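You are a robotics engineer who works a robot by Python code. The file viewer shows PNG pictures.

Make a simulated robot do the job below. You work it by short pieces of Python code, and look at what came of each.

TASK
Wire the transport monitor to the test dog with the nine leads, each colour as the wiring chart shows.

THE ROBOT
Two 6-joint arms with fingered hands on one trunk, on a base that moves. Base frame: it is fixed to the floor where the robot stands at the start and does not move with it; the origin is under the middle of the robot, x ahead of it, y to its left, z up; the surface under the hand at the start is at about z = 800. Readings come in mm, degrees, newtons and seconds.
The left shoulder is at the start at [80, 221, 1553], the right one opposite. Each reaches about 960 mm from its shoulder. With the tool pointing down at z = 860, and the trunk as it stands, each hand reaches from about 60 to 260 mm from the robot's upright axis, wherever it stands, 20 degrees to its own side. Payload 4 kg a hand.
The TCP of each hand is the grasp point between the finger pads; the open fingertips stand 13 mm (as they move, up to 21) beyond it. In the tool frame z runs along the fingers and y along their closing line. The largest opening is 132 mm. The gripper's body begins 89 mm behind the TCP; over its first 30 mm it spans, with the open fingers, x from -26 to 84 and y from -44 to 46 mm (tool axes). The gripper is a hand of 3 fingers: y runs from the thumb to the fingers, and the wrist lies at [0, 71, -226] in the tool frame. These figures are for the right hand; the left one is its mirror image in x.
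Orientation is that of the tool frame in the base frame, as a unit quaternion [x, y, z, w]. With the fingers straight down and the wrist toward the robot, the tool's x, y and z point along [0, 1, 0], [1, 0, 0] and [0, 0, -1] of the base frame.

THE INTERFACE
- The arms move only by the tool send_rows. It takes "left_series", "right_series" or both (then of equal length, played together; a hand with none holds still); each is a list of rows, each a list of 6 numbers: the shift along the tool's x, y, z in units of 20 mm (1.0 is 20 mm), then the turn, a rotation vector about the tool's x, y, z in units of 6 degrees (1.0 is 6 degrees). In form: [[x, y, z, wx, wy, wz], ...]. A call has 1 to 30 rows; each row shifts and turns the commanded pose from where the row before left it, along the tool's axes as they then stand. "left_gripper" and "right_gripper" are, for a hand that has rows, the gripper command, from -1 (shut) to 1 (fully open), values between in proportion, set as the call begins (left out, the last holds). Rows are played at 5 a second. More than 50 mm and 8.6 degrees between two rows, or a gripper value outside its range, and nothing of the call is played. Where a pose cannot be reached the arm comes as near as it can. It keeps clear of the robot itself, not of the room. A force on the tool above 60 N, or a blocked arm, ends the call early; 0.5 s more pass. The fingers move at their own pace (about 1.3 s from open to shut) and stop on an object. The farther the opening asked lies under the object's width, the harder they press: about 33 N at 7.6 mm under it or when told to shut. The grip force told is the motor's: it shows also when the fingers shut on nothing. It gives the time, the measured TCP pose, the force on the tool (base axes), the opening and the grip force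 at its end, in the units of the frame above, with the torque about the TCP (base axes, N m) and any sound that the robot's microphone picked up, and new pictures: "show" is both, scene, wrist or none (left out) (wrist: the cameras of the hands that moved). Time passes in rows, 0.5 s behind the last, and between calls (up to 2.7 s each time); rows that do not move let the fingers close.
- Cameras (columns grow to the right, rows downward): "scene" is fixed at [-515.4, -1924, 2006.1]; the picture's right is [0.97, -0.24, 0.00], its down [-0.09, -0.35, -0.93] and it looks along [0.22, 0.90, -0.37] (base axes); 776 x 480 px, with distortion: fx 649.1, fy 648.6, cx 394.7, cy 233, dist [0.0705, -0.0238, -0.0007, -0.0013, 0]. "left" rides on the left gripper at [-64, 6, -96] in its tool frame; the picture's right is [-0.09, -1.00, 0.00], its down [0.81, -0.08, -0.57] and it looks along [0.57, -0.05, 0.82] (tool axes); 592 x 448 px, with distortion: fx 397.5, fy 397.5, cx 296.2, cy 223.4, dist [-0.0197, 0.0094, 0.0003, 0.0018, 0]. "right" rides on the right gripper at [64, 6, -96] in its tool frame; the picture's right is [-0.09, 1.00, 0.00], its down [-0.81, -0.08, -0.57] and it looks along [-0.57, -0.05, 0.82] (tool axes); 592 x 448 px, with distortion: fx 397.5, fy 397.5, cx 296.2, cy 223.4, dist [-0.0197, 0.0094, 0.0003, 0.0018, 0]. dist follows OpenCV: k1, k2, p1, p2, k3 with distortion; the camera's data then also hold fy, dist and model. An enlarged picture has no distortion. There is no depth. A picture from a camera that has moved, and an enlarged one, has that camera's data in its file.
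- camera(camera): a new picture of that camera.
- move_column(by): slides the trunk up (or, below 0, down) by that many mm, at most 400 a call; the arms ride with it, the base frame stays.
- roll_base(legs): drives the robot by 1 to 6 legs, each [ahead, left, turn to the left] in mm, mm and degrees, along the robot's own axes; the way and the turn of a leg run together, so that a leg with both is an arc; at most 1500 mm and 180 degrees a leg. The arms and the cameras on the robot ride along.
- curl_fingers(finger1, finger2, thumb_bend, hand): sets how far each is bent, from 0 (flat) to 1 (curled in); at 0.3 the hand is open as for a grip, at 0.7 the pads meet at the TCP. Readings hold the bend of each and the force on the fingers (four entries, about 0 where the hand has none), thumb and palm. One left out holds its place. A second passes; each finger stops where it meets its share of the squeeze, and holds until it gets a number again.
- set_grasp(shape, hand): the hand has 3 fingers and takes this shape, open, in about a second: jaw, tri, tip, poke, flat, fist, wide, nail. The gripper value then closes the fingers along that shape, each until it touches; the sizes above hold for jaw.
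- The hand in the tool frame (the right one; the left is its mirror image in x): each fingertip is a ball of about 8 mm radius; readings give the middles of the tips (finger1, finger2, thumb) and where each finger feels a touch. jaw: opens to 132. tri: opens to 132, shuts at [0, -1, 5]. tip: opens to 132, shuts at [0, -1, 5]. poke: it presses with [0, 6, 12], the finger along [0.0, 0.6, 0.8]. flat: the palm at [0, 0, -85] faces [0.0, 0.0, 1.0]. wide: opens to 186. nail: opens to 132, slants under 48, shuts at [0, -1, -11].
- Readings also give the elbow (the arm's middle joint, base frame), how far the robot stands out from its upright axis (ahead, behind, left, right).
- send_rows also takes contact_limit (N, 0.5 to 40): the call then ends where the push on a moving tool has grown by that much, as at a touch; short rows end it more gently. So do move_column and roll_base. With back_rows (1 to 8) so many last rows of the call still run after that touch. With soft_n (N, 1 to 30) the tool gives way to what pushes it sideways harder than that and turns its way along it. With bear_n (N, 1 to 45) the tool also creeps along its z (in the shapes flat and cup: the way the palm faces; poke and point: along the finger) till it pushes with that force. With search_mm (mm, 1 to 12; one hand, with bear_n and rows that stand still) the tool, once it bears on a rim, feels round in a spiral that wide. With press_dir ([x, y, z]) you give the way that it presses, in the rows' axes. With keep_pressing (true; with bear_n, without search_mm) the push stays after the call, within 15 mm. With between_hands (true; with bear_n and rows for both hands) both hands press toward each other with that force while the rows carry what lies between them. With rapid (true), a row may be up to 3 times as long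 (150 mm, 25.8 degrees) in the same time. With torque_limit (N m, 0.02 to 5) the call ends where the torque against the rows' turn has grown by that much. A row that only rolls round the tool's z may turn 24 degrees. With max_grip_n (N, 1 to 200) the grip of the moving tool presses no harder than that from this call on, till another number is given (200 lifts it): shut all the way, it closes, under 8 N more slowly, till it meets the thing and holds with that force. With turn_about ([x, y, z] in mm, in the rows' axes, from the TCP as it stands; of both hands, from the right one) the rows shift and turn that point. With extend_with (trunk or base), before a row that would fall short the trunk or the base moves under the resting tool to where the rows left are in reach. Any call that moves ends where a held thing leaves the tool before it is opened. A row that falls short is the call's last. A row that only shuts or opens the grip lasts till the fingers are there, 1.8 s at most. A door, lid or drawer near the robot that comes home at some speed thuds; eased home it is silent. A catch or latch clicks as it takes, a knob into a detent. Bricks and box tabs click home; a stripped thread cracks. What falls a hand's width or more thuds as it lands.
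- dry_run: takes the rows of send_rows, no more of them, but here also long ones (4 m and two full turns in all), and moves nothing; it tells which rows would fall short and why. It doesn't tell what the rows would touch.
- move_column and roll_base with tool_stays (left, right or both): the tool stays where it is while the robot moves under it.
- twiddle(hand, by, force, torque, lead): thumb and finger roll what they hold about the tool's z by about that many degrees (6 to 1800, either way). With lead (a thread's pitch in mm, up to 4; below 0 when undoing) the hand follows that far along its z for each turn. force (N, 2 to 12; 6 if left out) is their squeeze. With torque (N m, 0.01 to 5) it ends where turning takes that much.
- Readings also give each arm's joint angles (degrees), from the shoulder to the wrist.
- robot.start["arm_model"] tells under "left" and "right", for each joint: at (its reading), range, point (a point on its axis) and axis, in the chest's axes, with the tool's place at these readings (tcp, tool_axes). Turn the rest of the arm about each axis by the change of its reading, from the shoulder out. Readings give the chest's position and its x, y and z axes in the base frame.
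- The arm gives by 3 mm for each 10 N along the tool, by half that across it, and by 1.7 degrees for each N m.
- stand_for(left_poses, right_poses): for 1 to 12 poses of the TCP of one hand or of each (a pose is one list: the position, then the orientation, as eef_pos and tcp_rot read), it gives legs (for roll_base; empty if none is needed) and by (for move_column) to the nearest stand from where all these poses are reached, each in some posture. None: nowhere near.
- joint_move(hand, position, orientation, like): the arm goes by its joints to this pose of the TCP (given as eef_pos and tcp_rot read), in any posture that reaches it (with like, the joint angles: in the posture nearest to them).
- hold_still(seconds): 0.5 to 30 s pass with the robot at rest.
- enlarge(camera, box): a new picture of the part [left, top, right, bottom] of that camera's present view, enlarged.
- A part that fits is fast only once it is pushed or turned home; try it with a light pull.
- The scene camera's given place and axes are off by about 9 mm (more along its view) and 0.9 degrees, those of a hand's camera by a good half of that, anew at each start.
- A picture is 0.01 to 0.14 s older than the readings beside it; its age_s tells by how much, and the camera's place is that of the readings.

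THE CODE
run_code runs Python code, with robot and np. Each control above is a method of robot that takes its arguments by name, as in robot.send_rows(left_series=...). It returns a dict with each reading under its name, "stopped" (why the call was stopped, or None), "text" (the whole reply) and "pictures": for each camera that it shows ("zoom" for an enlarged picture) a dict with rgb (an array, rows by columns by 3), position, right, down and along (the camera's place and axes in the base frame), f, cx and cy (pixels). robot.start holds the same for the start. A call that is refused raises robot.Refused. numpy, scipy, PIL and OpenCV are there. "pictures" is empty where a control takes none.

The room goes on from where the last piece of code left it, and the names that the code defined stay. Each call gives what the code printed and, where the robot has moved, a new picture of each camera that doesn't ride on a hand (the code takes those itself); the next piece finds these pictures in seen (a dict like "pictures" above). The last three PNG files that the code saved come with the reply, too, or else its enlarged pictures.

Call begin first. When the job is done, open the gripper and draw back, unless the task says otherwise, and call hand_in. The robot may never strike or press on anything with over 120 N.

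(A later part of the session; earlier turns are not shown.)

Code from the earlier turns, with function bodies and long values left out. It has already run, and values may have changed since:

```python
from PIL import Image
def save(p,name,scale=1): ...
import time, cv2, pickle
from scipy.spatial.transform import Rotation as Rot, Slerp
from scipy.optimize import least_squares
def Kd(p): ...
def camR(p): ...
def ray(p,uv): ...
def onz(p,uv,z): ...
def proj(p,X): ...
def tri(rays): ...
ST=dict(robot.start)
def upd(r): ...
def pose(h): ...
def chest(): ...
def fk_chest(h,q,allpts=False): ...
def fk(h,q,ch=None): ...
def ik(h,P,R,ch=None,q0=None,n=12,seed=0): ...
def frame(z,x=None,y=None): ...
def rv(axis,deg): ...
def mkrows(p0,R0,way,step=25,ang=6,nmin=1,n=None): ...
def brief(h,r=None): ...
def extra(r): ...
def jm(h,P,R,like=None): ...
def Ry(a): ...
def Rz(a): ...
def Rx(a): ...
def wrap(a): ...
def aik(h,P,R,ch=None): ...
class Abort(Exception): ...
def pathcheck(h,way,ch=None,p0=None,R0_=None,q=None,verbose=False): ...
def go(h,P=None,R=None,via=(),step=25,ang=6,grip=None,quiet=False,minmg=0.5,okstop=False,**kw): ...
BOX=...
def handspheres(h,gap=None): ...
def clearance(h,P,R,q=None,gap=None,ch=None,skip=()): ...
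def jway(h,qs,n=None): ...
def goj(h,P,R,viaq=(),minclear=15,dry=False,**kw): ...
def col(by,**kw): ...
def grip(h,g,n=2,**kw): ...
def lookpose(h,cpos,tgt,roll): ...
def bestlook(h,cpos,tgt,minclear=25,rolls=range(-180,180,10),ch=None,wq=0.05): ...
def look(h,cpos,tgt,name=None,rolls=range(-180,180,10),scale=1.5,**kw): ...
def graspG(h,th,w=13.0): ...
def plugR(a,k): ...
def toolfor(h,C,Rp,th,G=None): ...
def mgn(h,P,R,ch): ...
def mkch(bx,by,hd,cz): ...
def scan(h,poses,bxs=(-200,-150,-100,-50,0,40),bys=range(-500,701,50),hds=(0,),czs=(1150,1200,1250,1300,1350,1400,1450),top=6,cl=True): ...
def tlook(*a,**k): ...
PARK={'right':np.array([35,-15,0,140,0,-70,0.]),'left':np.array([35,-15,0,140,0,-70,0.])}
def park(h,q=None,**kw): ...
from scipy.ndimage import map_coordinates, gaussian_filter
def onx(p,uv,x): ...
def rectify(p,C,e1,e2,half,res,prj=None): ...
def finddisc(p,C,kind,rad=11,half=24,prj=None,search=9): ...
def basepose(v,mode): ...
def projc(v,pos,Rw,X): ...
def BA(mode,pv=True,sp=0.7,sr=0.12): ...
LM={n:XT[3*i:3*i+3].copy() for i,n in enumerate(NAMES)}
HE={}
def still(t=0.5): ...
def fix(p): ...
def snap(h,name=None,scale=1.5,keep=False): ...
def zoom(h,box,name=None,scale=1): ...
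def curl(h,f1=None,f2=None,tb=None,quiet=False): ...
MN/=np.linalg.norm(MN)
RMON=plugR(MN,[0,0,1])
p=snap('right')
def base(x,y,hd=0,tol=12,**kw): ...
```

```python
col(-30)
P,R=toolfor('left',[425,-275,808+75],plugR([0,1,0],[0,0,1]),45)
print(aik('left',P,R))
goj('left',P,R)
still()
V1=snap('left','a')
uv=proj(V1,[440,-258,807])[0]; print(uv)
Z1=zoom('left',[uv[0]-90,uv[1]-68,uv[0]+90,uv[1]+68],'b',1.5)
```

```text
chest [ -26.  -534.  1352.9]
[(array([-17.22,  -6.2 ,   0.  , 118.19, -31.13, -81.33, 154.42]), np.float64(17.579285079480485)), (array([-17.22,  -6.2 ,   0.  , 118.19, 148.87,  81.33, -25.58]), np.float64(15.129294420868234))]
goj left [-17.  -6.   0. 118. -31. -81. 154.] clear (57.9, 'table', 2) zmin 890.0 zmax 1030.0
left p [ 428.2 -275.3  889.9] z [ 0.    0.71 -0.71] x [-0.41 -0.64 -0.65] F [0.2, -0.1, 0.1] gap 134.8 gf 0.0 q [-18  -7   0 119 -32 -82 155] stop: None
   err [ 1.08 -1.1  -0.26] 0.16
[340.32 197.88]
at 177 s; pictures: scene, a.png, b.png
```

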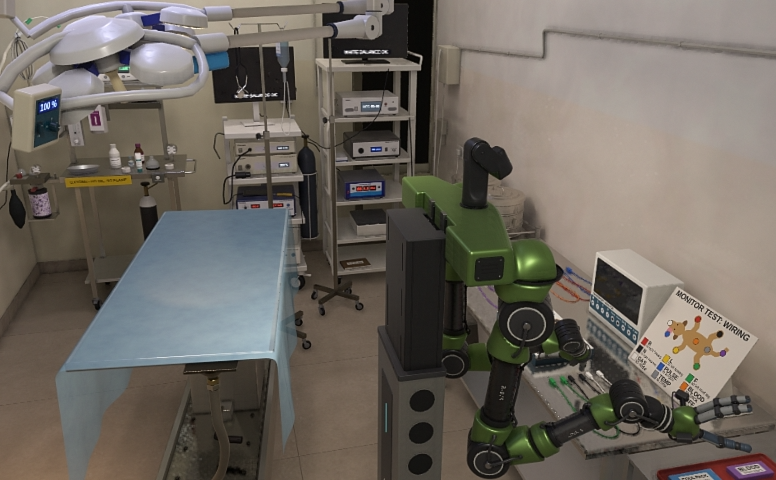

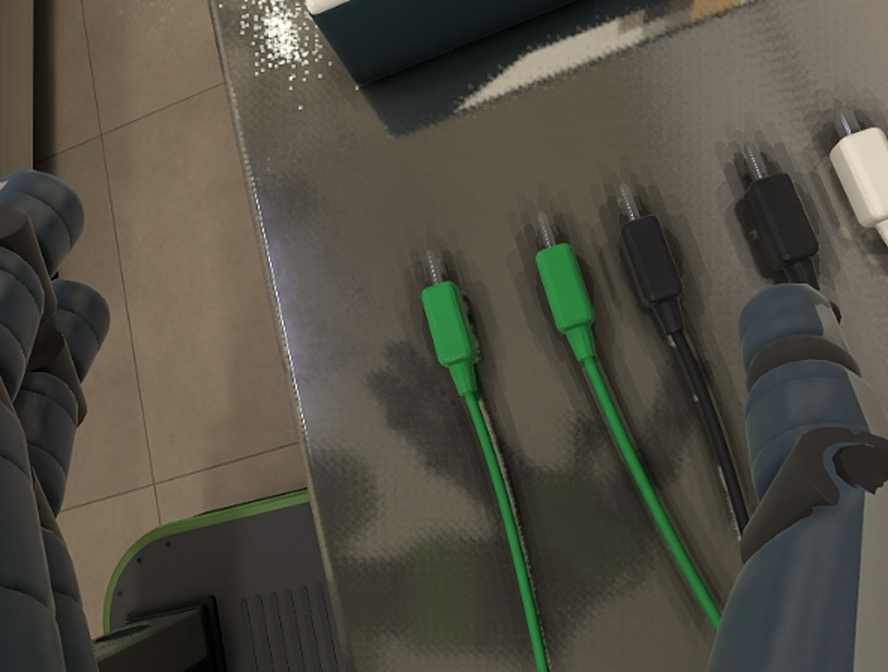

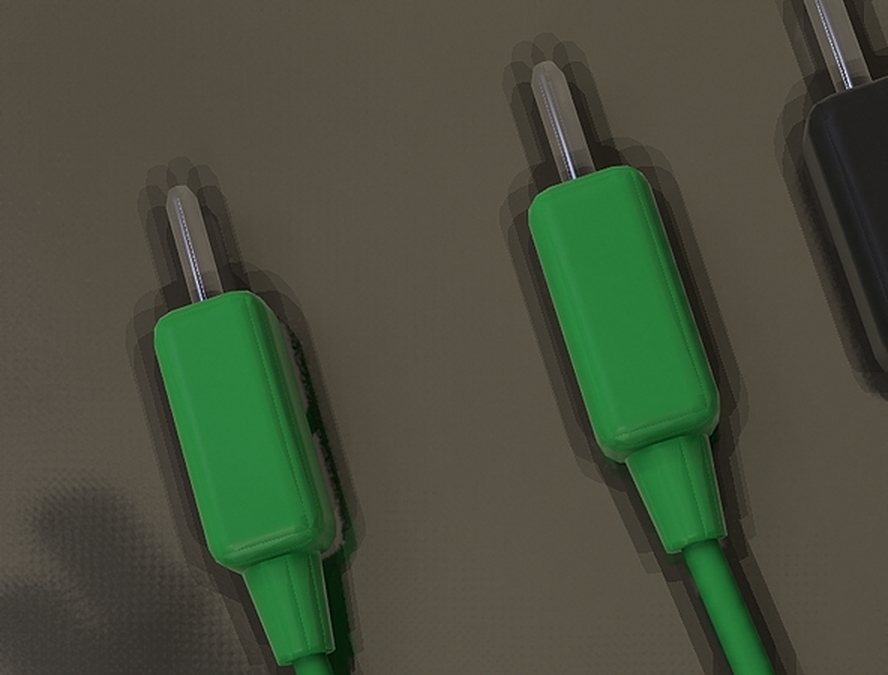

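```python
from scipy.spatial import ConvexHull
def sph(n=7):
    th,ph=np.meshgrid(np.linspace(0,np.pi,n),np.linspace(0,2*np.pi,2*n-2,endpoint=False))
    return np.unique(np.c_[(np.sin(th)*np.cos(ph)).ravel(),(np.sin(th)*np.sin(ph)).ravel(),np.cos(th).ravel()].round(6),axis=0)
SP=sph(); CORN=np.array([[i,j,k] for i in(-1,1) for j in(-1,1) for k in(-1,1)],float)
RING=np.c_[np.zeros(24),np.cos(np.arange(24)*np.pi/12),np.sin(np.arange(24)*np.pi/12)]
def parts(d):
    L,W,H=d['L'],d['W'],d['H']; r=d.get('r',2.0)
    body=((CORN*(np.array([L,W,H])/2-r))[:,None]+SP*r).reshape(-1,3)+[-L/2,0,0]
    cone=np.vstack([RING*d['c0']+[-L,0,0],RING*d['c1']+[-L-d['cl'],0,0]])
    return [body,cone]
def pinpart(d):
    if 'pw' in d: return CORN*[d['pl']/2,d['pw']/2,d['ph']/2]+[d['pl']/2,0,0]
    return np.vstack([RING*d['pr'],RING*d['pr']+[d['pl']-1.2,0,0],RING*d['pr']*.55+[d['pl'],0,0]])
def feat(rgb):
    x=np.log(gaussian_filter(rgb.astype(float),(0.7,0.7,0))+6)
    return np.stack([x.mean(2)/0.16,(x[...,0]-x[...,1])/0.045,(x[...,2]-x[...,1])/0.045],-1)
def silmask(p,O,Rp,d):
    m=np.zeros(p['rgb'].shape[:2],np.uint8)
    for pt in parts(d): cv2.fillConvexPoly(m,cv2.convexHull((proj(p,O+pt@Rp.T)*16).round().astype(np.int32)),1,shift=4)
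    return m
from scipy.spatial import cKDTree
def posterior(p,m,ppm,occ=None):
    if 'feat' not in p: p['feat']=feat(p['rgb'])
    F=p['feat']; din=cv2.distanceTransform(m,cv2.DIST_L2,3); dout=cv2.distanceTransform(1-m,cv2.DIST_L2,3)
    fg=din>0.6*ppm; bg=(dout>0.8*ppm)&(dout<5*ppm); reg=dout<6*ppm
    if occ is not None: fg&=~occ
    rng=np.random.default_rng(0)
    A=F[fg];B=F[bg]; A=A[rng.integers(0,len(A),1500)];B=B[rng.integers(0,len(B),1500)]
    X=F[reg]; da=cKDTree(A).query(X,k=40)[0].mean(1); db=cKDTree(B).query(X,k=40)[0].mean(1)
    out=np.zeros(m.shape); out[reg]=(db+.05)**2/((da+.05)**2+(db+.05)**2); return out
def contour(p,O,Rp,d,ppm):
    ps=parts(d); uvs=[proj(p,O+pt@Rp.T) for pt in ps]; hs=[ConvexHull(u) for u in uvs]; out=[]
    for k,(u,hl) in enumerate(zip(uvs,hs)):
        vs=hl.vertices; seg=np.linalg.norm(u[np.roll(vs,-1)]-u[vs],axis=1); cs=np.r_[0,np.cumsum(seg)]
        for s in np.arange(0,cs[-1],0.7*ppm):
            i=np.searchsorted(cs,s,side='right')-1; t=(s-cs[i])/seg[i]; a,b=vs[i],vs[(i+1)%len(vs)]
            x=u[a]*(1-t)+u[b]*t; e=(u[b]-u[a])/seg[i]; n=np.array([e[1],-e[0]])
            o=hs[1-k].equations
            if (o[:,:2]@(x+n*ppm*.8)+o[:,2]).max()<0.5*ppm: continue
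            out.append((k,a,b,t,x,n))
    return out
def fitplug(views,posefn,x0,d,prior=None,its=(4,3,2,1.5,1.5,1.2),dimfn=None,verbose=True):
    x=np.array(x0,float); dimfn=dimfn or (lambda x:d)
    for rng_mm in its:
        O,Rp=posefn(x); dd=dimfn(x); T=[]
        for p in views:
            ppm=p['f']/((O-p['position'])@p['along']); m=silmask(p,O,Rp,dd); occ=p.get('occ')
            po=p['post'] if 'post' in p else posterior(p,m,ppm,occ); C=contour(p,O,Rp,dd,ppm)
            xs=np.array([c[4] for c in C]); ns=np.array([c[5] for c in C]); s=np.arange(-(rng_mm+.8),rng_mm+.81,0.1)*ppm
            pts=xs[:,None]+ns[:,None]*s[None,:,None]
            pr=map_coordinates(po,[pts[...,1],pts[...,0]],order=1,cval=.5)
            ker=np.r_[np.ones(8),-np.ones(8)]/8; sc=np.array([np.correlate(q,ker,'valid') for q in pr]); sm=(s[7:-8]+s[8:-7])/2
            j=(sc-0.15*np.abs(sm)/(rng_mm*ppm)).argmax(1); good=sc[np.arange(len(j)),j]>0.45
            tg=xs+ns*sm[j][:,None]
            if occ is not None: good&=map_coordinates(cv2.dilate(occ.astype(np.uint8),np.ones((int(ppm*1.5)|1,)*2,np.uint8)),[tg[:,1],tg[:,0]],order=0,cval=1)==0
            T.append((p,[c for c,g in zip(C,good) if g],tg[good],ns[good],ppm,len(C)))
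        def f(x):
            O,Rp=posefn(x); ps=parts(dimfn(x)); res=[]
            for p,C,tg,ns,ppm,_ in T:
                if not len(C): continue
                X=np.array([ps[k][a]*(1-t)+ps[k][b]*t for k,a,b,t,_,_ in C])
                res.append(((proj(p,O+X@Rp.T)-tg)*ns).sum(1)/ppm/0.2)
            if prior is not None: res.append(prior(x))
            return np.concatenate(res)
        r=least_squares(f,x,loss='cauchy' if rng_mm<3 else 'soft_l1',f_scale=1.5); x=r.x
    n=sum(len(t[1]) for t in T)
    if verbose: print('fit',x,'pts',[(len(t[1]),t[5]) for t in T],'med mm',np.median(np.abs(r.fun[:n])*.2).round(2))
    return x
def overlay(p,O,Rp,d,scale=1.5,extra_pts=()):
    im=cv2.resize(p['rgb'],None,fx=scale,fy=scale,interpolation=cv2.INTER_CUBIC)
    for pt in parts(d)+[pinpart(d)]:
        u=(proj(p,O+pt@Rp.T)+.5)*scale-.5
        cv2.polylines(im,[cv2.convexHull((u*16).round().astype(np.int32))],True,(255,0,255),1,cv2.LINE_AA,4)
    for X in extra_pts:
        u=(proj(p,X)[0]+.5)*scale-.5; cv2.drawMarker(im,tuple(int(v) for v in u.round()),(0,255,255),cv2.MARKER_CROSS,12,1)
    return im
def show(ims,name='a',w=None):
    h=min(i.shape[0] for i in ims); ims=[cv2.resize(i,(int(i.shape[1]*h/i.shape[0]),h),interpolation=cv2.INTER_AREA) for i in ims]
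    Image.fromarray(np.hstack(ims)).save(name+'.png')
def zoomat(h,X,half=60):
    P,R=pose(h); c,Rc=HE[h]; Xc=(R@Rc).T@(np.array(X,float)-(P+R@c)); u=np.array([296.2,223.4])+397.5*Xc[:2]/Xc[2]
    hw=half*592/448; u[0]=np.clip(u[0],hw,592-hw); u[1]=np.clip(u[1],half,448-half)
    return zoom(h,[u[0]-hw,u[1]-half,u[0]+hw,u[1]+half])
go('left',pose('left')[0]+[70,-30,-20],quiet=True); still()
Z2=zoomat('left',[440,-260,807],75)
D0=dict(L=26,W=12,H=12,r=2,c0=4.6,c1=3,cl=10,pl=13,pr=1.75)
def yawR(y): return plugR([np.cos(np.radians(y)),np.sin(np.radians(y)),0],[0,0,1])
for uv in [(205,303),(588,180)]:
    O=onz(Z1,np.array(uv)/1.5,808); print(O)
    x=fitplug([Z1],lambda x:(np.r_[x[:2],806],yawR(x[2])),[O[0],O[1],90],D0)
    x=fitplug([Z1,Z2],lambda x:(x[:3],yawR(x[3])),[x[0],x[1],806,x[2],26,12,12,4.6,3,10],D0,dimfn=lambda x:dict(D0,L=x[4],W=x[5],H=x[6],c0=x[7],c1=x[8],cl=x[9]))
dd=dict(D0,L=x[4],W=x[5],H=x[6],c0=x[7],c1=x[8],cl=x[9])
show([overlay(z,x[:3],yawR(x[3]),dd,1.2) for z in (Z1,Z2)])
```

```text
[ 417.23 -246.96  808.  ]
fit [ 417.14 -247.31   91.36] pts [(128, 135)] med mm 0.06
fit [ 417.04 -246.89  806.08   91.56   25.87   12.19   10.33    4.09    2.89   12.25] pts [(127, 138), (105, 140)] med mm 0.06
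[ 458.02 -246.39  808.  ]
fit [ 457.18 -246.59   91.47] pts [(125, 134)] med mm 0.06
fit [ 457.19 -246.38  805.93   91.41   25.55   11.92   11.38    4.17    2.75   12.03] pts [(132, 138), (119, 140)] med mm 0.03
at 179 s; pictures: scene, a.png
```

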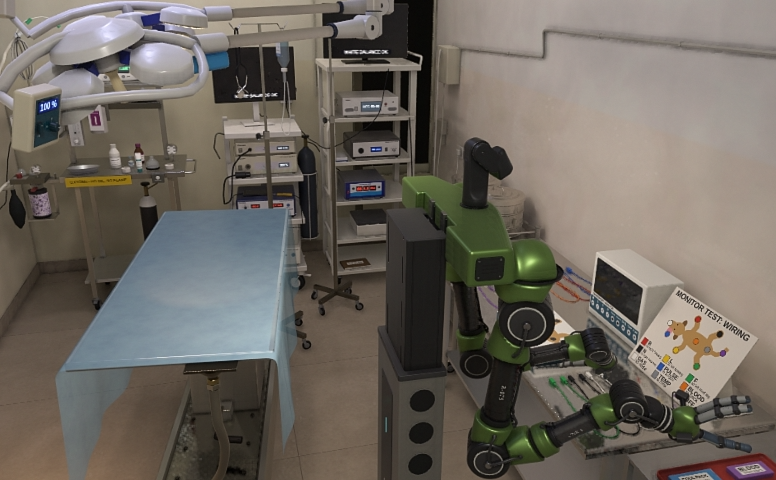

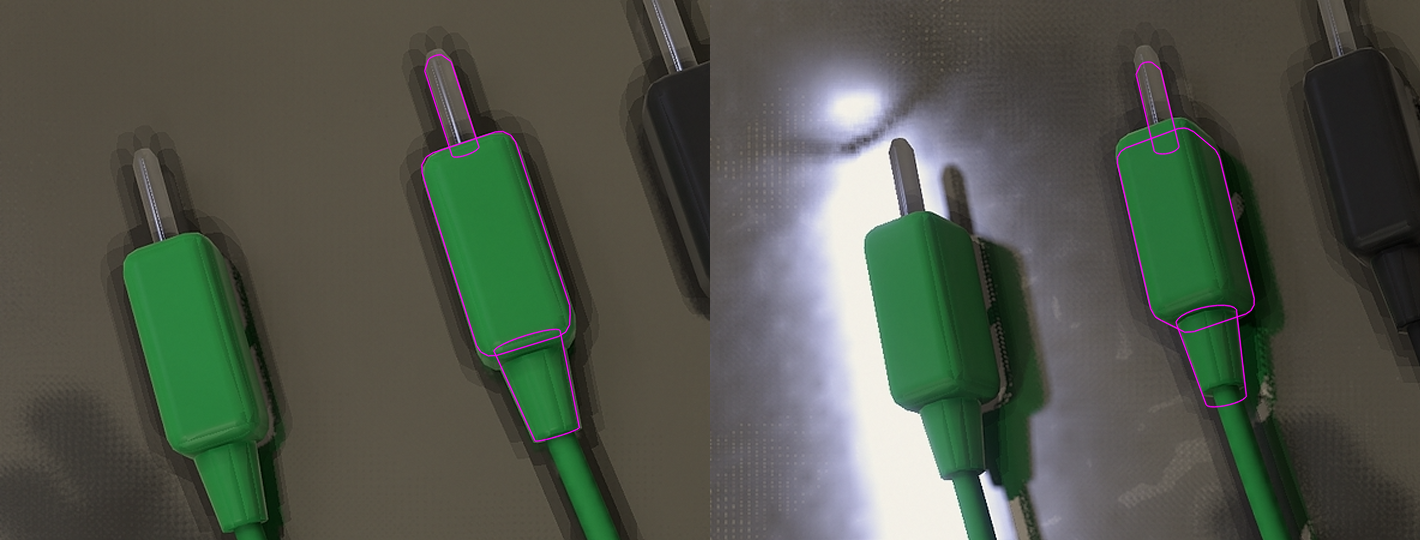

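```python
O=np.array([457.19,-246.38,806])
for z in (Z1,Z2):
    x=fitplug([z],lambda x:(np.r_[x[:2],806],yawR(x[2])),[457.2,-246 if z is Z1 else -244.5,91.4,27.5,12,4.2,2.8,10],D0,dimfn=lambda x:dict(D0,L=x[3],W=x[4],c0=x[5],c1=x[6],cl=x[7]))
def graspG(h,th,w=12.0):
    s=1 if h=='right' else -1
    d=w+16; sb=12/d; cb=np.sqrt(1-sb*sb)
    v=np.array([s*cb,sb,0]); z=np.array([0,0,1.]); t=np.radians(th)
    a=np.cos(t)*z+np.sin(t)*v; k=-np.sin(t)*z+np.cos(t)*v
    return np.array([-6*s,-0.4,4.5]),np.array([a,np.cross(k,a),k]).T
curl('left',1.0,0.635,0.635); curl('left',1.0); 
Rp=yawR(91.4); O=np.array([417.1,-246.8,806])
P,R=toolfor('left',O-15*Rp[:,0]+[0,0,32],Rp,45)
go('left',P,R); still()
Z=zoomat('left',O-10*Rp[:,0],100)
P,R=pose('left'); tips=[P+R@np.array(t) for t in ST['left_fingertips']]
im=overlay(Z,O,Rp,D0,1.5,tips)
def ball(im,p,X,r,scale,col=(0,255,255)):
    u=(proj(p,X+SP*r)+.5)*scale-.5; cv2.polylines(im,[cv2.convexHull((u*16).round().astype(np.int32))],True,col,1,cv2.LINE_AA,4)
for t in tips: ball(im,Z,t,8,1.5)
show([im]); print(tips)
```

```text
fit [ 457.19 -246.55   91.39   26.23   12.02    4.15    2.83   11.25] pts [(128, 137)] med mm 0.02
fit [ 457.08 -244.89   91.64   26.94   11.68    4.11    3.01   10.54] pts [(120, 138)] med mm 0.05
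{'finger1': 1.0, 'finger2': 0.635, 'thumb_bend': 0.635} tips [[-12.0, -7.1, -1.8], [11.9, 20.1, 5.5], [-0.5, -21.3, 4.1]] bend [0.78, 0.63, 0.63] ff [0.1, 0.1, 0.1, 0.0, 0.0, 0.1] gf 0.1 gap 4.2
{'finger1': 1.0} tips [[-11.7, -21.5, -40.3], [11.9, 20.1, 5.5], [-0.5, -21.3, 4.1]] bend [0.98, 0.63, 0.63] ff [0.1, 0.1, 0.1, 0.0, 0.1, 0.0] gf 0.1 gap 31.2
left p [ 419.3 -259.8  846. ] z [-0.01  0.7  -0.71] x [-0.41 -0.65 -0.64] F [-0.3, 0.2, 0.2] gap 34.6 gf 0.1 q [-16 -10   0 114 -31 -75 157] stop: None
   err [-0.36  1.17  0.86] 0.37
[array([ 444.34, -289.41,  878.69]), array([ 395.79, -257.93,  840.5 ]), array([ 438.62, -262.67,  836.87])]
at 184 s; pictures: scene, a.png
```

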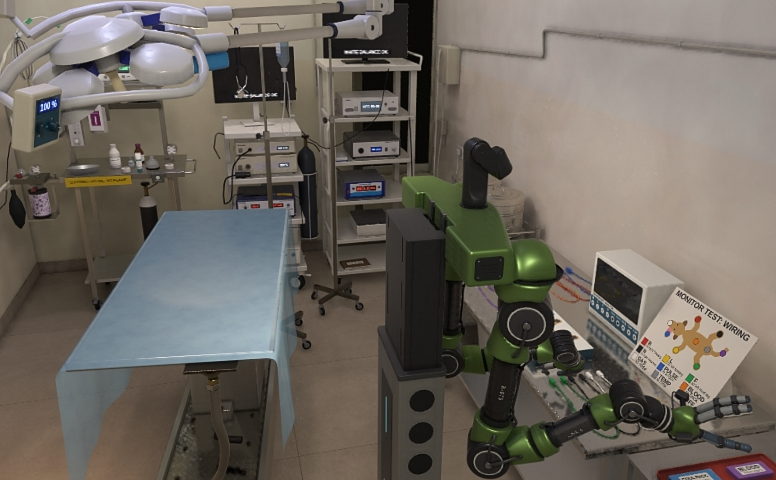

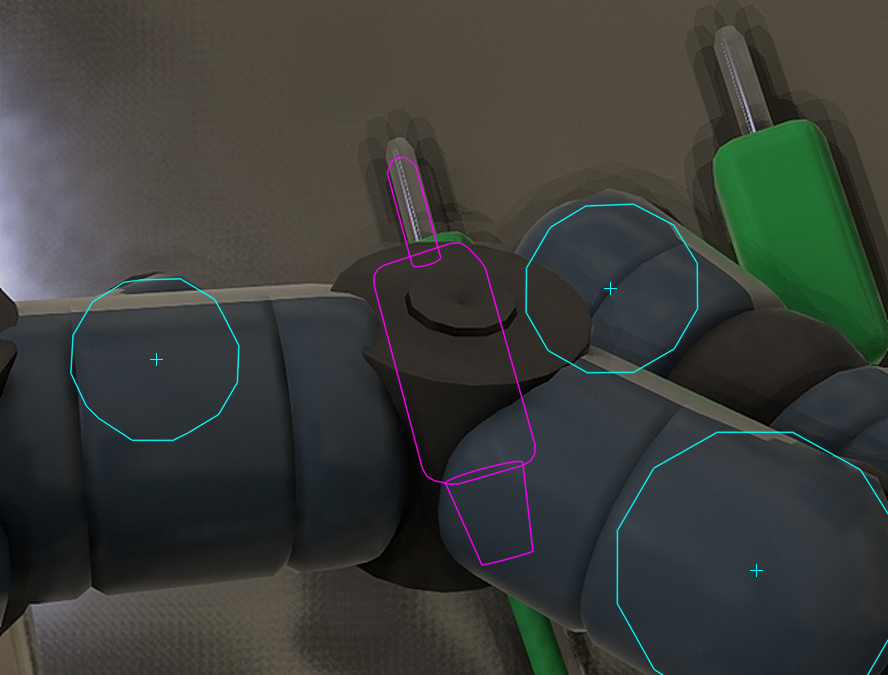

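```python
D0=dict(L=26.5,W=12,H=12,r=2,c0=4.15,c1=2.85,cl=11,pl=13.5,pr=1.75)
def curlto(h,f1=None,f2=None,tb=None):
    for i in range(3):
        curl(h,f1,f2,tb,quiet=True); b=ST[h+'_bend']
        if all(t is None or abs(t-v)<0.025 for t,v in zip((f1,f2,tb),b)): break
    print('bend',ST[h+'_bend'],'tips',ST[h+'_fingertips'])
curlto('left',0.45,0.58,0.58); still()
Z=zoomat('left',O-12*Rp[:,0],80)
x=fitplug([Z],lambda x:(np.r_[x[:2],806],yawR(x[2])),[417.1,-245,91.4],D0)
O=np.r_[x[:2],806];Rp=yawR(x[2]); ims=[overlay(Z,O,Rp,D0,1)]
curlto('left',1.0,0.645,0.645)
P,R=toolfor('left',O-17*Rp[:,0]+[0,0,8],Rp,45)
go('left',P,R,step=10)
r=go('left',pose('left')[0]-[0,0,9],step=1,contact_limit=2.0,okstop=True)
print(ST['left_finger forces']); P,R=pose('left'); print([P+R@np.array(t) for t in ST['left_fingertips']])
ims.append(overlay(zoomat('left',O-5*Rp[:,0],80),O,Rp,D0,1)); show(ims)
```

```text
bend [0.45, 0.57, 0.57] tips [[-12.3, 48.4, 4.8], [11.8, 28.4, 4.8], [0.1, -30.8, 4.6]]
fit [ 417.15 -245.47   91.32] pts [(133, 140)] med mm 0.05
bend [1.0, 0.64, 0.64] tips [[-12.7, -21.8, -43.9], [11.6, 17.6, 5.2], [-0.5, -19.0, 4.5]]
left p [ 418.9 -265.3  819.9] z [-0.02  0.71 -0.71] x [-0.41 -0.65 -0.64] F [0.2, 0.6, 1.3] gap 34.5 gf 0.6 q [-16 -10   0 110 -32 -72 160] stop: None
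   err [-0.83 -3.66 -1.24] 0.35
   > stopped in row 4 (left hand): the force on the tool changed by as much as was asked; the commanded pose now lies on the row's line, as far along as the tool got
left p [ 418.9 -265.3  819.9] z [-0.02  0.71 -0.71] x [-0.41 -0.65 -0.64] F [0.3, -0.7, 0.2] gap 34.1 gf 0.6 q [-16 -10   0 110 -32 -72 160] stop: stopped in row 4 (left hand): the force on the tool changed by as much as was asked; the commanded pose now lies on the row's line, as far along as the tool got
[0.0, 0.0, 0.1, 0.0, 0.9, 0.1]
[array([ 443.48, -293.98,  852.06]), array([ 397.96, -264.3 ,  814.26]), array([ 436.29, -267.05,  811.18])]
at 192 s; pictures: scene, a.png
```

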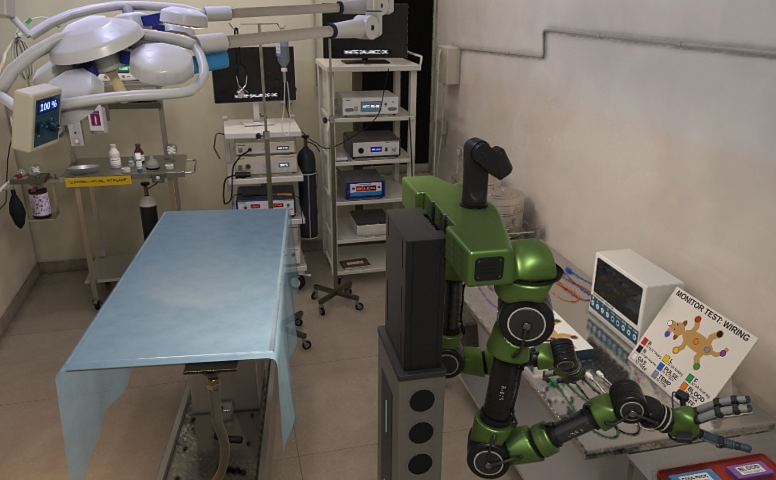

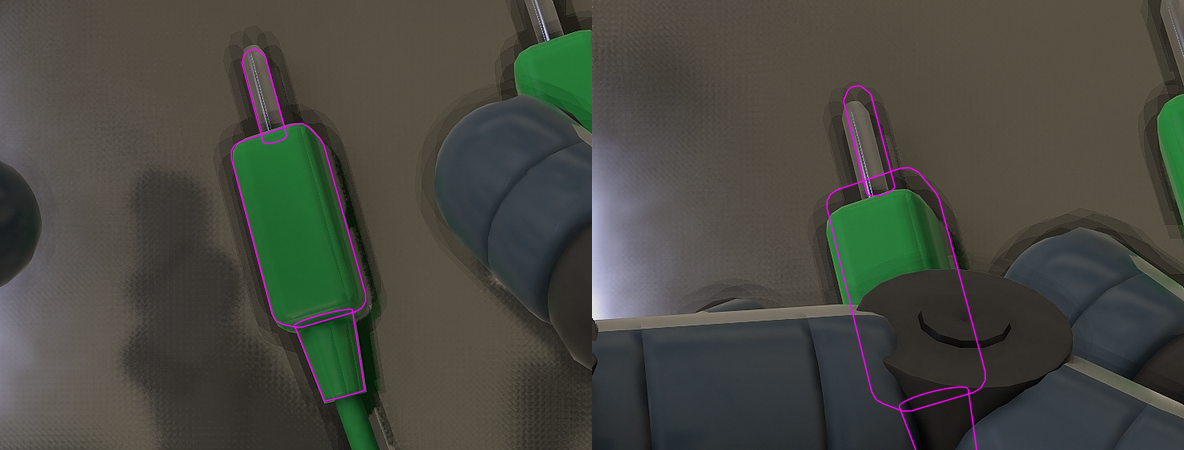

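```python
r=still(1); print(r['text'])
```

```text
clock: 192.9
left_eef_pos: [418.8, -265.3, 819.7]
left_tcp_rot: [-0.505, 0.774, 0.328, 0.198]
left_wrist_force: [-0.1, 0.7, 1.1]
left_mean force: [0.27, 0.01, 0.61]
left_ft_torque: [0.01, 0.01, -0.01]
left_finger_gap: 34.3
left_grasp_force: 0.7
left_shape: fingers
left_bend: [1.0, 0.64, 0.64]
left_finger forces: [0.0, 0.0, 0.0, 0.0, 0.2, 0.1]
left_fingertips: [[-12.0, -20.4, -43.6], [11.6, 17.6, 5.2], [-0.5, -19.0, 4.5]]
left_joint angles: [-16.2, -9.6, 0.0, 110.1, -32.3, -72.4, 160.3]
left_elbow: [27.8, -308.7, 977.8]
right_eef_pos: [487.9, -951.8, 1133.5]
right_tcp_rot: [0.592, 0.207, 0.477, 0.615]
right_wrist_force: [-0.8, -0.2, 0.3]
right_mean force: [0.26, 0.05, 0.03]
right_ft_torque: [0.0, 0.0, 0.01]
right_finger_gap: 132.0
right_grasp_force: 0.0
right_shape: jaw
right_bend: [0.3, 0.3, 0.3]
right_finger forces: [0.0, 0.0, 0.1, 0.1, 0.0, 0.0]
right_fingertips: [[11.8, 74.0, 4.9], [-11.2, 73.7, 5.1], [-0.5, -75.0, 3.8]]
right_joint angles: [21.0, -14.5, 0.0, 140.6, 1.3, -61.7, 19.0]
right_elbow: [-0.3, -736.1, 981.5]
trunk travel left (down, up): [-606.0, 234.0]
robot x, y, heading: [-23.7, -534.8, 0.1]
stands out: [558.0, 290.0, 309.0, 452.0]
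chest position: [-26.2, -533.8, 1352.9]
chest axes: [[1.0, -0.0041, -0.0012], [0.0041, 1.0, 0.0002], [0.0012, -0.0002, 1.0]]
at 193 s; pictures: scene
```

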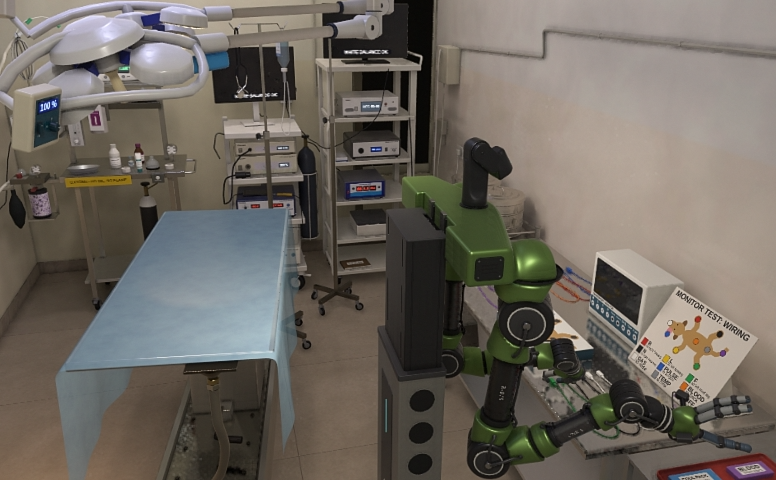

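```python
def mv(h,d=(0,0,0),w=(0,0,0),step=10,ang=4,about=None,quiet=False,okstop=False,tail=0,**kw):
    """relative move in base axes (w: rotation vector in degrees, about the point `about`)"""
    p0,R0_=pose(h); dR=Rot.from_rotvec(np.radians(w)).as_matrix()
    P=p0+np.array(d,float)+((np.eye(3)-dR)@(np.array(about)-p0) if about is not None else 0)
    return go(h,P,dR@R0_,step=step,ang=ang,quiet=quiet,okstop=okstop,**kw)
def tipsw(h):
    P,R=pose(h); return np.array([P+R@np.array(t) for t in ST[h+'_fingertips']])
pa=snap('left')
mv('left',[0,0,6]); curlto('left',None,0.655,0.66)
for i in range(10):
    mv('left',[0,0,-1],quiet=True); r=still(0.5)
    print(i,pose('left')[0],r['left_mean force'],r['left_finger forces'],tipsw('left')[1:,2])
    if r['left_mean force'][2]>2: break
pb=snap('left'); show([pa['rgb'],pb['rgb']])
```

```text
left p [ 419.8 -263.6  825.7] z [-0.02  0.71 -0.71] x [-0.41 -0.65 -0.64] F [-0.3, 0.0, -0.2] gap 34.1 gf 0.1 q [-16 -10   0 111 -32 -73 160] stop: None
   err [1.  1.7 0. ] 0.25
bend [1.0, 0.65, 0.65] tips [[-12.0, -20.4, -43.6], [11.9, 15.9, 4.4], [-0.6, -15.9, 4.3]]
0 [ 419.  -263.3  825.6] [0.33, 0.15, 0.27] [0.0, 0.0, 0.0, 0.0, 0.1, 0.1] [819.76 818.08]
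1 [ 417.9 -263.8  823. ] [-0.21, 0.07, 0.3] [0.1, 0.0, 0.1, 0.0, 0.0, 0.0] [817.16 815.48]
2 [ 418.1 -263.3  822.6] [0.59, 0.2, 0.16] [0.0, 0.0, 0.1, 0.1, 0.1, 0.0] [816.76 815.08]
3 [ 418.1 -263.1  822.6] [-0.3, 0.16, 0.1] [0.0, 0.0, 0.0, 0.1, 0.1, 0.0] [816.76 815.08]
4 [ 418.7 -263.7  820.7] [0.01, 0.37, 0.33] [0.0, 0.0, 0.0, 0.1, 0.0, 0.1] [814.89 813.16]
5 [ 418.  -263.1  821. ] [-0.15, 0.13, 0.11] [0.0, 0.0, 0.0, 0.0, 0.1, 0.0] [815.19 813.46]
6 [ 419.1 -263.2  819.7] [0.01, -0.03, -0.12] [0.0, 0.1, 0.1, 0.0, 0.1, 0.0] [813.89 812.16]
7 [ 419.5 -263.3  819. ] [0.87, -0.57, 3.63] [0.1, 0.1, 0.0, 0.0, 2.4, 0.0] [813.08 811.57]
at 202 s; pictures: scene, a.png
```

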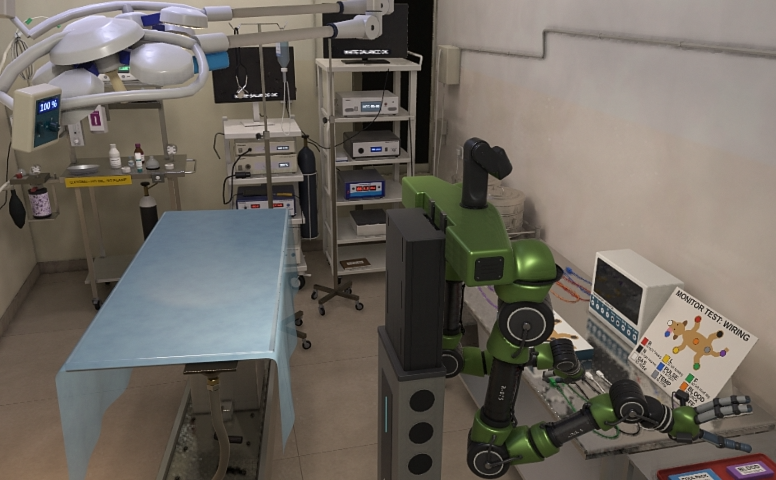

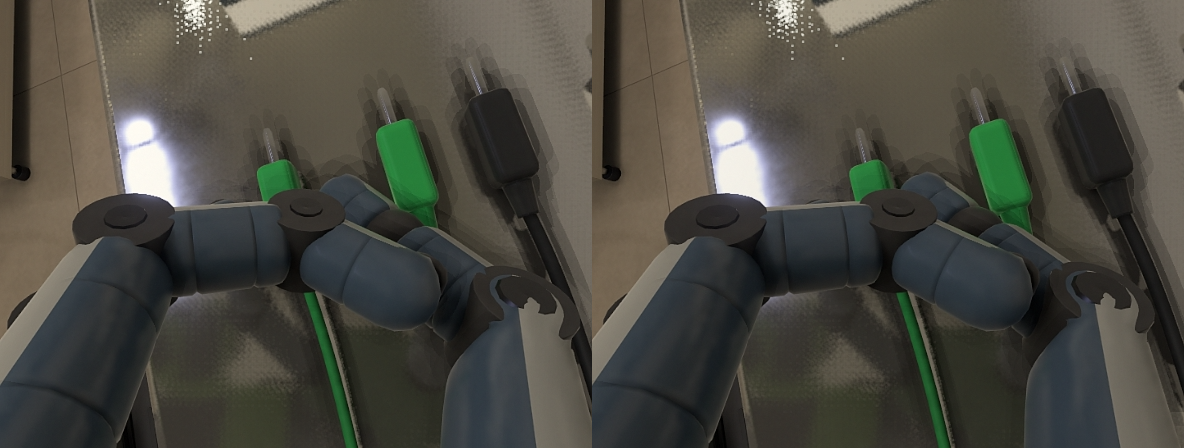

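```python
r=curl('left',None,0.75,0.75); print(r['text'].split('right_eef')[0])
pa=snap('left')
mv('left',[0,0,25],step=8); r=still(); print(r['left_fingertips'],r['left_finger forces'],r['left_mean force'])
pb=snap('left'); show([pa['rgb'],pb['rgb']])
```

```text
{'finger2': 0.75, 'thumb_bend': 0.75} tips [[-11.5, -20.7, -44.0], [12.1, 11.1, 3.6], [0.0, -10.2, 5.1]] bend [1.0, 0.69, 0.7] ff [0.0, 14.1, 0.0, 0.1, 13.9, 0.1] gf 13.9 gap 35.9
clock: 202.8
left_eef_pos: [418.8, -263.3, 818.8]
left_tcp_rot: [-0.505, 0.774, 0.326, 0.197]
left_wrist_force: [-0.5, 0.4, 0.2]
left_mean force: [-0.16, 0.23, 0.72]
left_ft_torque: [0.0, 0.03, -0.01]
left_finger_gap: 35.9
left_grasp_force: 13.9
left_shape: fingers
left_bend: [1.0, 0.69, 0.7]
left_finger forces: [0.0, 14.1, 0.0, 0.1, 13.9, 0.1]
left_fingertips: [[-11.5, -20.7, -44.0], [12.1, 11.1, 3.6], [0.0, -10.2, 5.1]]
left_touch: [-, [9.1, 5.9, 4.2], [3.0, -5.6, 3.9]]
left_joint angles: [-16.1, -9.8, 0.0, 109.9, -32.3, -72.1, 160.4]
left_elbow: [29.7, -305.9, 978.7]

left p [ 418.5 -262.1  842.4] z [-0.02  0.7  -0.71] x [-0.41 -0.65 -0.63] F [-1.1, -0.4, 0.0] gap 35.9 gf 14.1 q [-16  -9   0 114 -32 -76 158] stop: None
   err [-0.3  1.2 -1.4] 0.0
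[[-11.5, -20.7, -44.0], [11.2, 10.4, 3.3], [0.0, -10.2, 5.1]] [0.1, 14.2, 0.0, 0.0, 14.3, 0.0] [0.03, -0.09, -0.2]
at 205 s; pictures: scene, a.png
```

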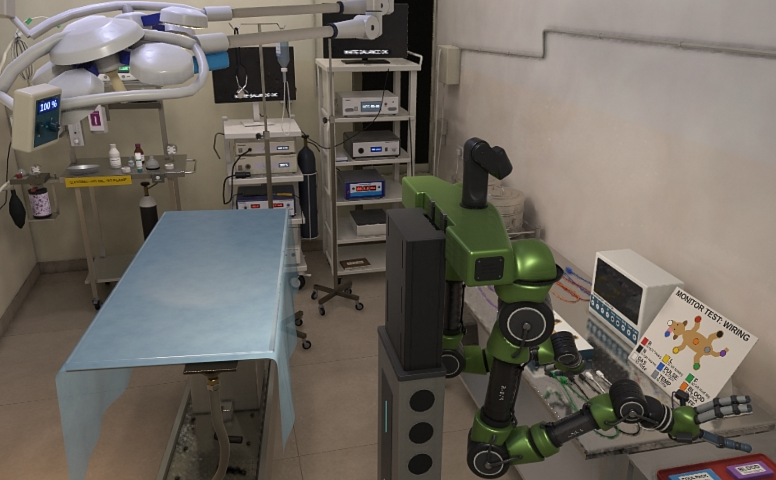

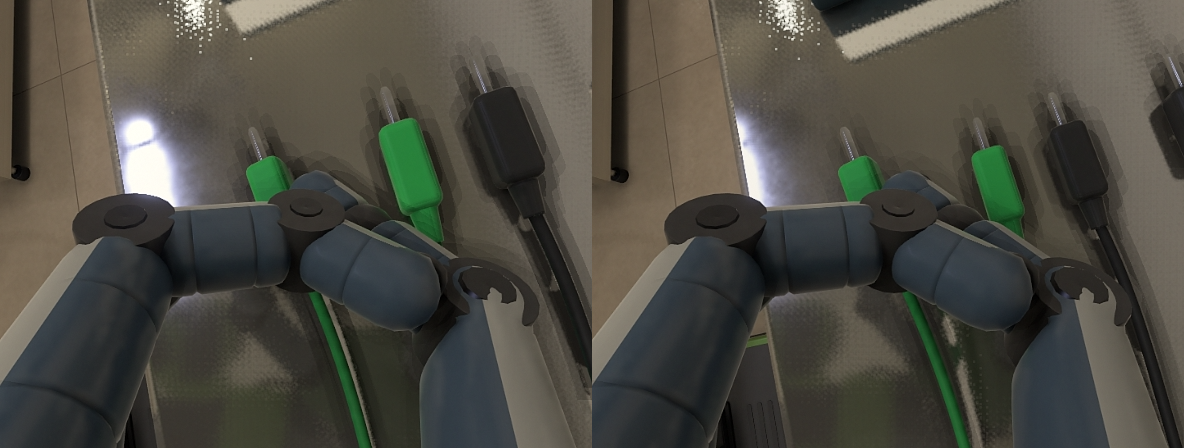

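```python
def graspG(h,th,w=12.0):
    s=1 if h=='right' else -1
    d=w+12.8; sb=12/d; cb=np.sqrt(1-sb*sb)
    v=np.array([s*cb,sb,0]); z=np.array([0,0,1.]); t=np.radians(th)
    a=np.cos(t)*z+np.sin(t)*v; k=-np.sin(t)*z+np.cos(t)*v
    return np.array([-6*s,0,4.3]),np.array([a,np.cross(k,a),k]).T
GR={'left':graspG('left',45)}
def hp(h,C,Rp): return toolfor(h,C,Rp,None,GR[h])
def held(h):
    P,R=pose(h); return P+R@GR[h][0],R@GR[h][1]
print(held('left'))
go('left',*hp('left',[560,-290,930],yawR(60)),via=[hp('left',[430,-270,910],yawR(90))],step=15,ang=3)
print(ST['left_finger forces'])
for by in (-450,-400,-350,-300,-200): print(by,aik('left',*pose('left'),mkch(0,by,0,1353))[:2])
pa=snap('left'); zs=zoom('scene',[480,280,720,460]); show([pa['rgb'],zs['rgb']])
```

```text
(array([ 415.94, -262.88,  835.83]), array([[-0.07, -1.  , -0.04],
       [ 1.  , -0.07, -0.  ],
       [-0.  , -0.04,  1.  ]]))
left p [ 562.3 -292.2  936.9] z [ 0.36  0.61 -0.71] x [-0.73 -0.29 -0.62] F [-0.5, 0.7, -0.6] gap 35.9 gf 14.5 q [ -9   6   0 114  -6 -80 115] stop: None
   err [-0.55 -1.33  0.15] 0.11
[0.0, 14.4, 0.0, 0.0, 14.5, 0.0]
-450 [(array([-22.42,   5.23,   0.  , 114.23, -14.15, -81.27, 126.63]), np.float64(32.771706282223136)), (array([-22.42,   5.23,   0.  , 114.23, 165.85,  81.27, -53.37]), np.float64(-1.8466199101522989))]
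-400 [(array([-28.88,   8.31,   0.  , 110.33, -18.12, -82.06, 132.33]), np.float64(32.94166500053899)), (array([-28.88,   8.31,   0.  , 110.33, 161.88,  82.06, -47.67]), np.float64(2.11976603626033))]
-350 [(array([-34.62,  12.05,   0.  , 105.37, -21.52, -82.62, 137.57]), np.float64(32.37672715346852)), (array([-34.62,  12.05,   0.  , 105.37, 158.48,  82.62, -42.43]), np.float64(5.51994353663008))]
-300 [(array([-39.67,  16.35,   0.  ,  99.33, -24.4 , -82.79, 142.44]), np.float64(29.5580335463805)), (array([-39.67,  16.35,   0.  ,  99.33, 155.6 ,  82.79, -37.56]), np.float64(8.397344644606846))]
-200 [(array([-47.91,  26.64,   0.  ,  83.61, -28.91, -81.34, 151.75]), np.float64(20.25368901381097)), (array([-47.91,  26.64,   0.  ,  83.61, 151.09,  81.34, -28.25]), np.float64(12.90873589635305))]
at 208 s; pictures: scene, a.png
```

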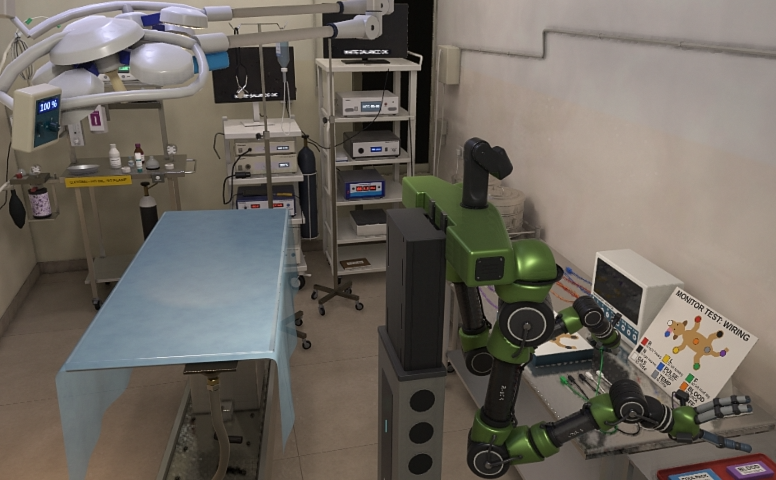

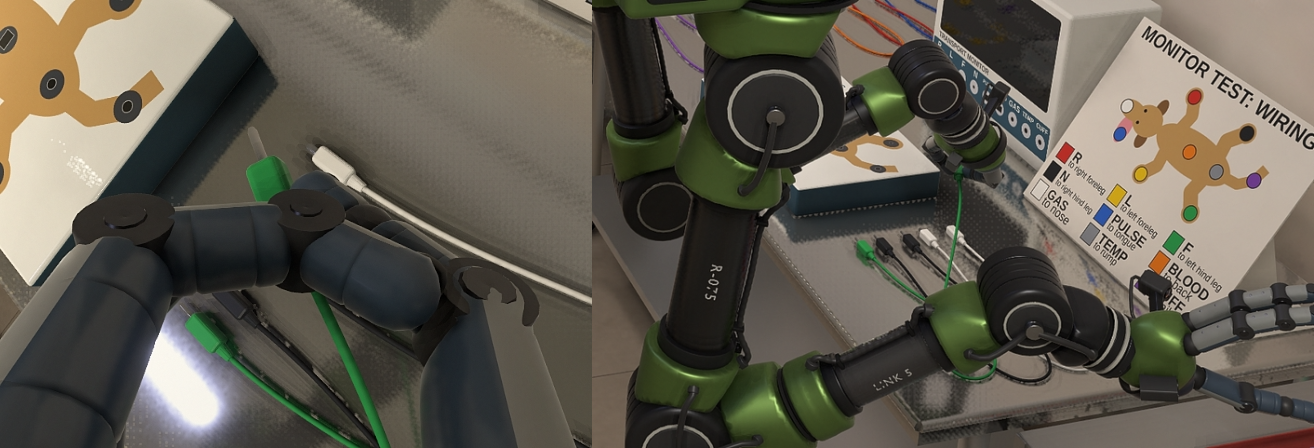

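```python
base(0,-300,tool_stays='left'); brief('left')
go('left',*hp('left',[680,-160,940],yawR(35)),step=15,ang=3)
base(20,-100,tool_stays='left'); brief('left')
pa=snap('left'); zs=zoom('scene',[480,280,720,460]); show([pa['rgb'],zs['rgb']])
```

```text
base [-1.5, -304.3, -0.2] chest [   0.1 -302.  1353.1]
left p [ 562.7 -295.1  937.6] z [ 0.35  0.61 -0.71] x [-0.73 -0.3  -0.62] F [0.2, 0.0, -0.3] gap 35.9 gf 12.3 q [-40  17   0  99 -25 -83 142] stop: None
left p [ 683.3 -161.8  947.8] z [ 0.58  0.41 -0.71] x [-0.79  0.04 -0.62] F [-0.5, -0.4, -0.4] gap 35.9 gf 13.4 q [-13  17   0 100   8 -78  97] stop: None
   err [1.08 0.19 1.05] 0.18
base [20.9, -93.0, -0.2] chest [  22.9  -96.1 1353. ]
left p [ 682.9 -159.1  947.5] z [ 0.58  0.41 -0.71] x [-0.79  0.05 -0.62] F [0.7, -1.1, -0.6] gap 35.9 gf 13.4 q [-35  27   0  86  -7 -73 117] stop: None
at 221 s; pictures: scene, a.png
```

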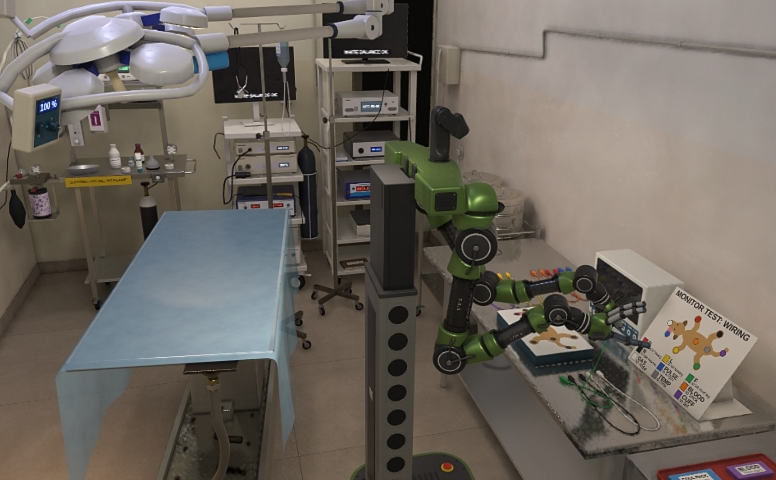

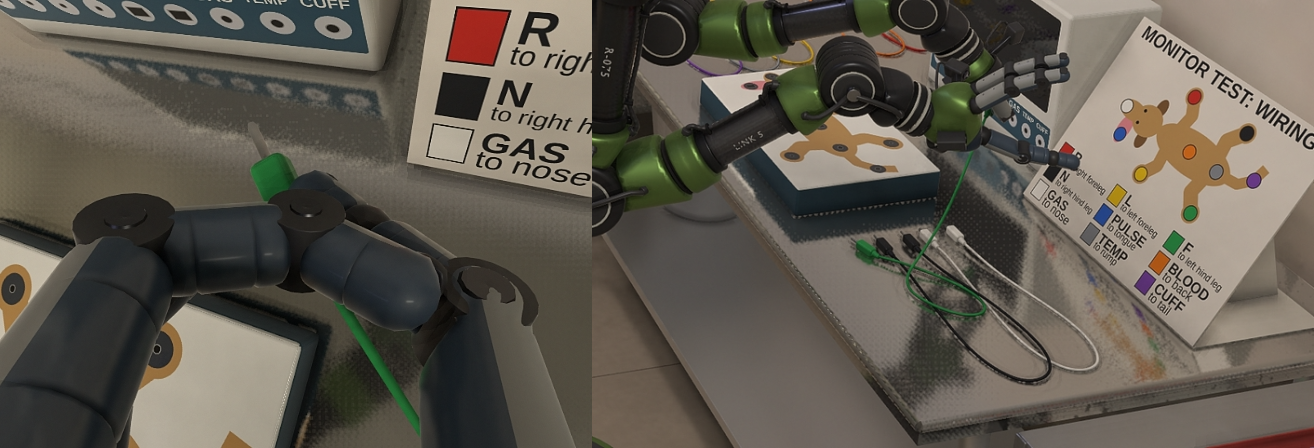

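```python
print(ST['left_fingertips'],ST.get('left_touch'))
go('left',*hp('left',LM['F']-MN*75+[0,0,25],RMON),via=[hp('left',[700,-20,920],yawR(10))],step=15,ang=3)
C,Rp=held('left')
for cpos in ([700,-90,900],[690,-100,920],[720,-90,930],[660,-110,930],[700,-130,900]):
    print(cpos,[(o[1],o[2].round().tolist(),round(o[5]),o[6]) for o in bestlook('right',cpos,C+[20,0,0],minclear=15)[:3]])
print(ST['left_fingertips'],ST.get('left_touch'))
pa=snap('left'); zs=zoom('scene',[480,280,720,460]); show([pa['rgb'],zs['rgb']])
```

```text
[[-11.5, -20.7, -44.0], [11.7, 6.8, 2.9], [0.0, -10.2, 5.1]] [None, [7.8, 3.4, 4.1], [2.1, -7.3, 4.7]]
left p [718.4  84.5 882.9] z [ 0.71  0.01 -0.7 ] x [-0.63  0.47 -0.62] F [-0.8, 0.1, -0.5] gap 35.9 gf 13.0 q [  2  16   0  91  35 -85  50] stop: None
   err [-0.3  -0.14  0.49] 0.31
[700, -90, 900] []
[690, -100, 920] [(120, [720.0, 8.0, 893.0], 15, (15.5, 'table', 0))]
[720, -90, 930] [(110, [734.0, 20.0, 896.0], 32, (18.2, 'table', 1)), (120, [733.0, 19.0, 895.0], 40, (19.9, 'table', 0))]
[660, -110, 930] [(-160, [700.0, -6.0, 899.0], 51, (19.5, 'monitor', 2)), (-150, [700.0, -6.0, 899.0], 53, (21.3, 'monitor', 10)), (-170, [701.0, -6.0, 899.0], 48, (16.5, 'monitor', 2))]
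[700, -130, 900] []
[[-11.5, -20.7, -44.0], [11.7, 6.8, 2.9], [0.0, -10.2, 5.1]] [None, [8.1, 2.8, 4.6], [1.8, -7.4, 3.7]]
at 225 s; pictures: scene, a.png
```

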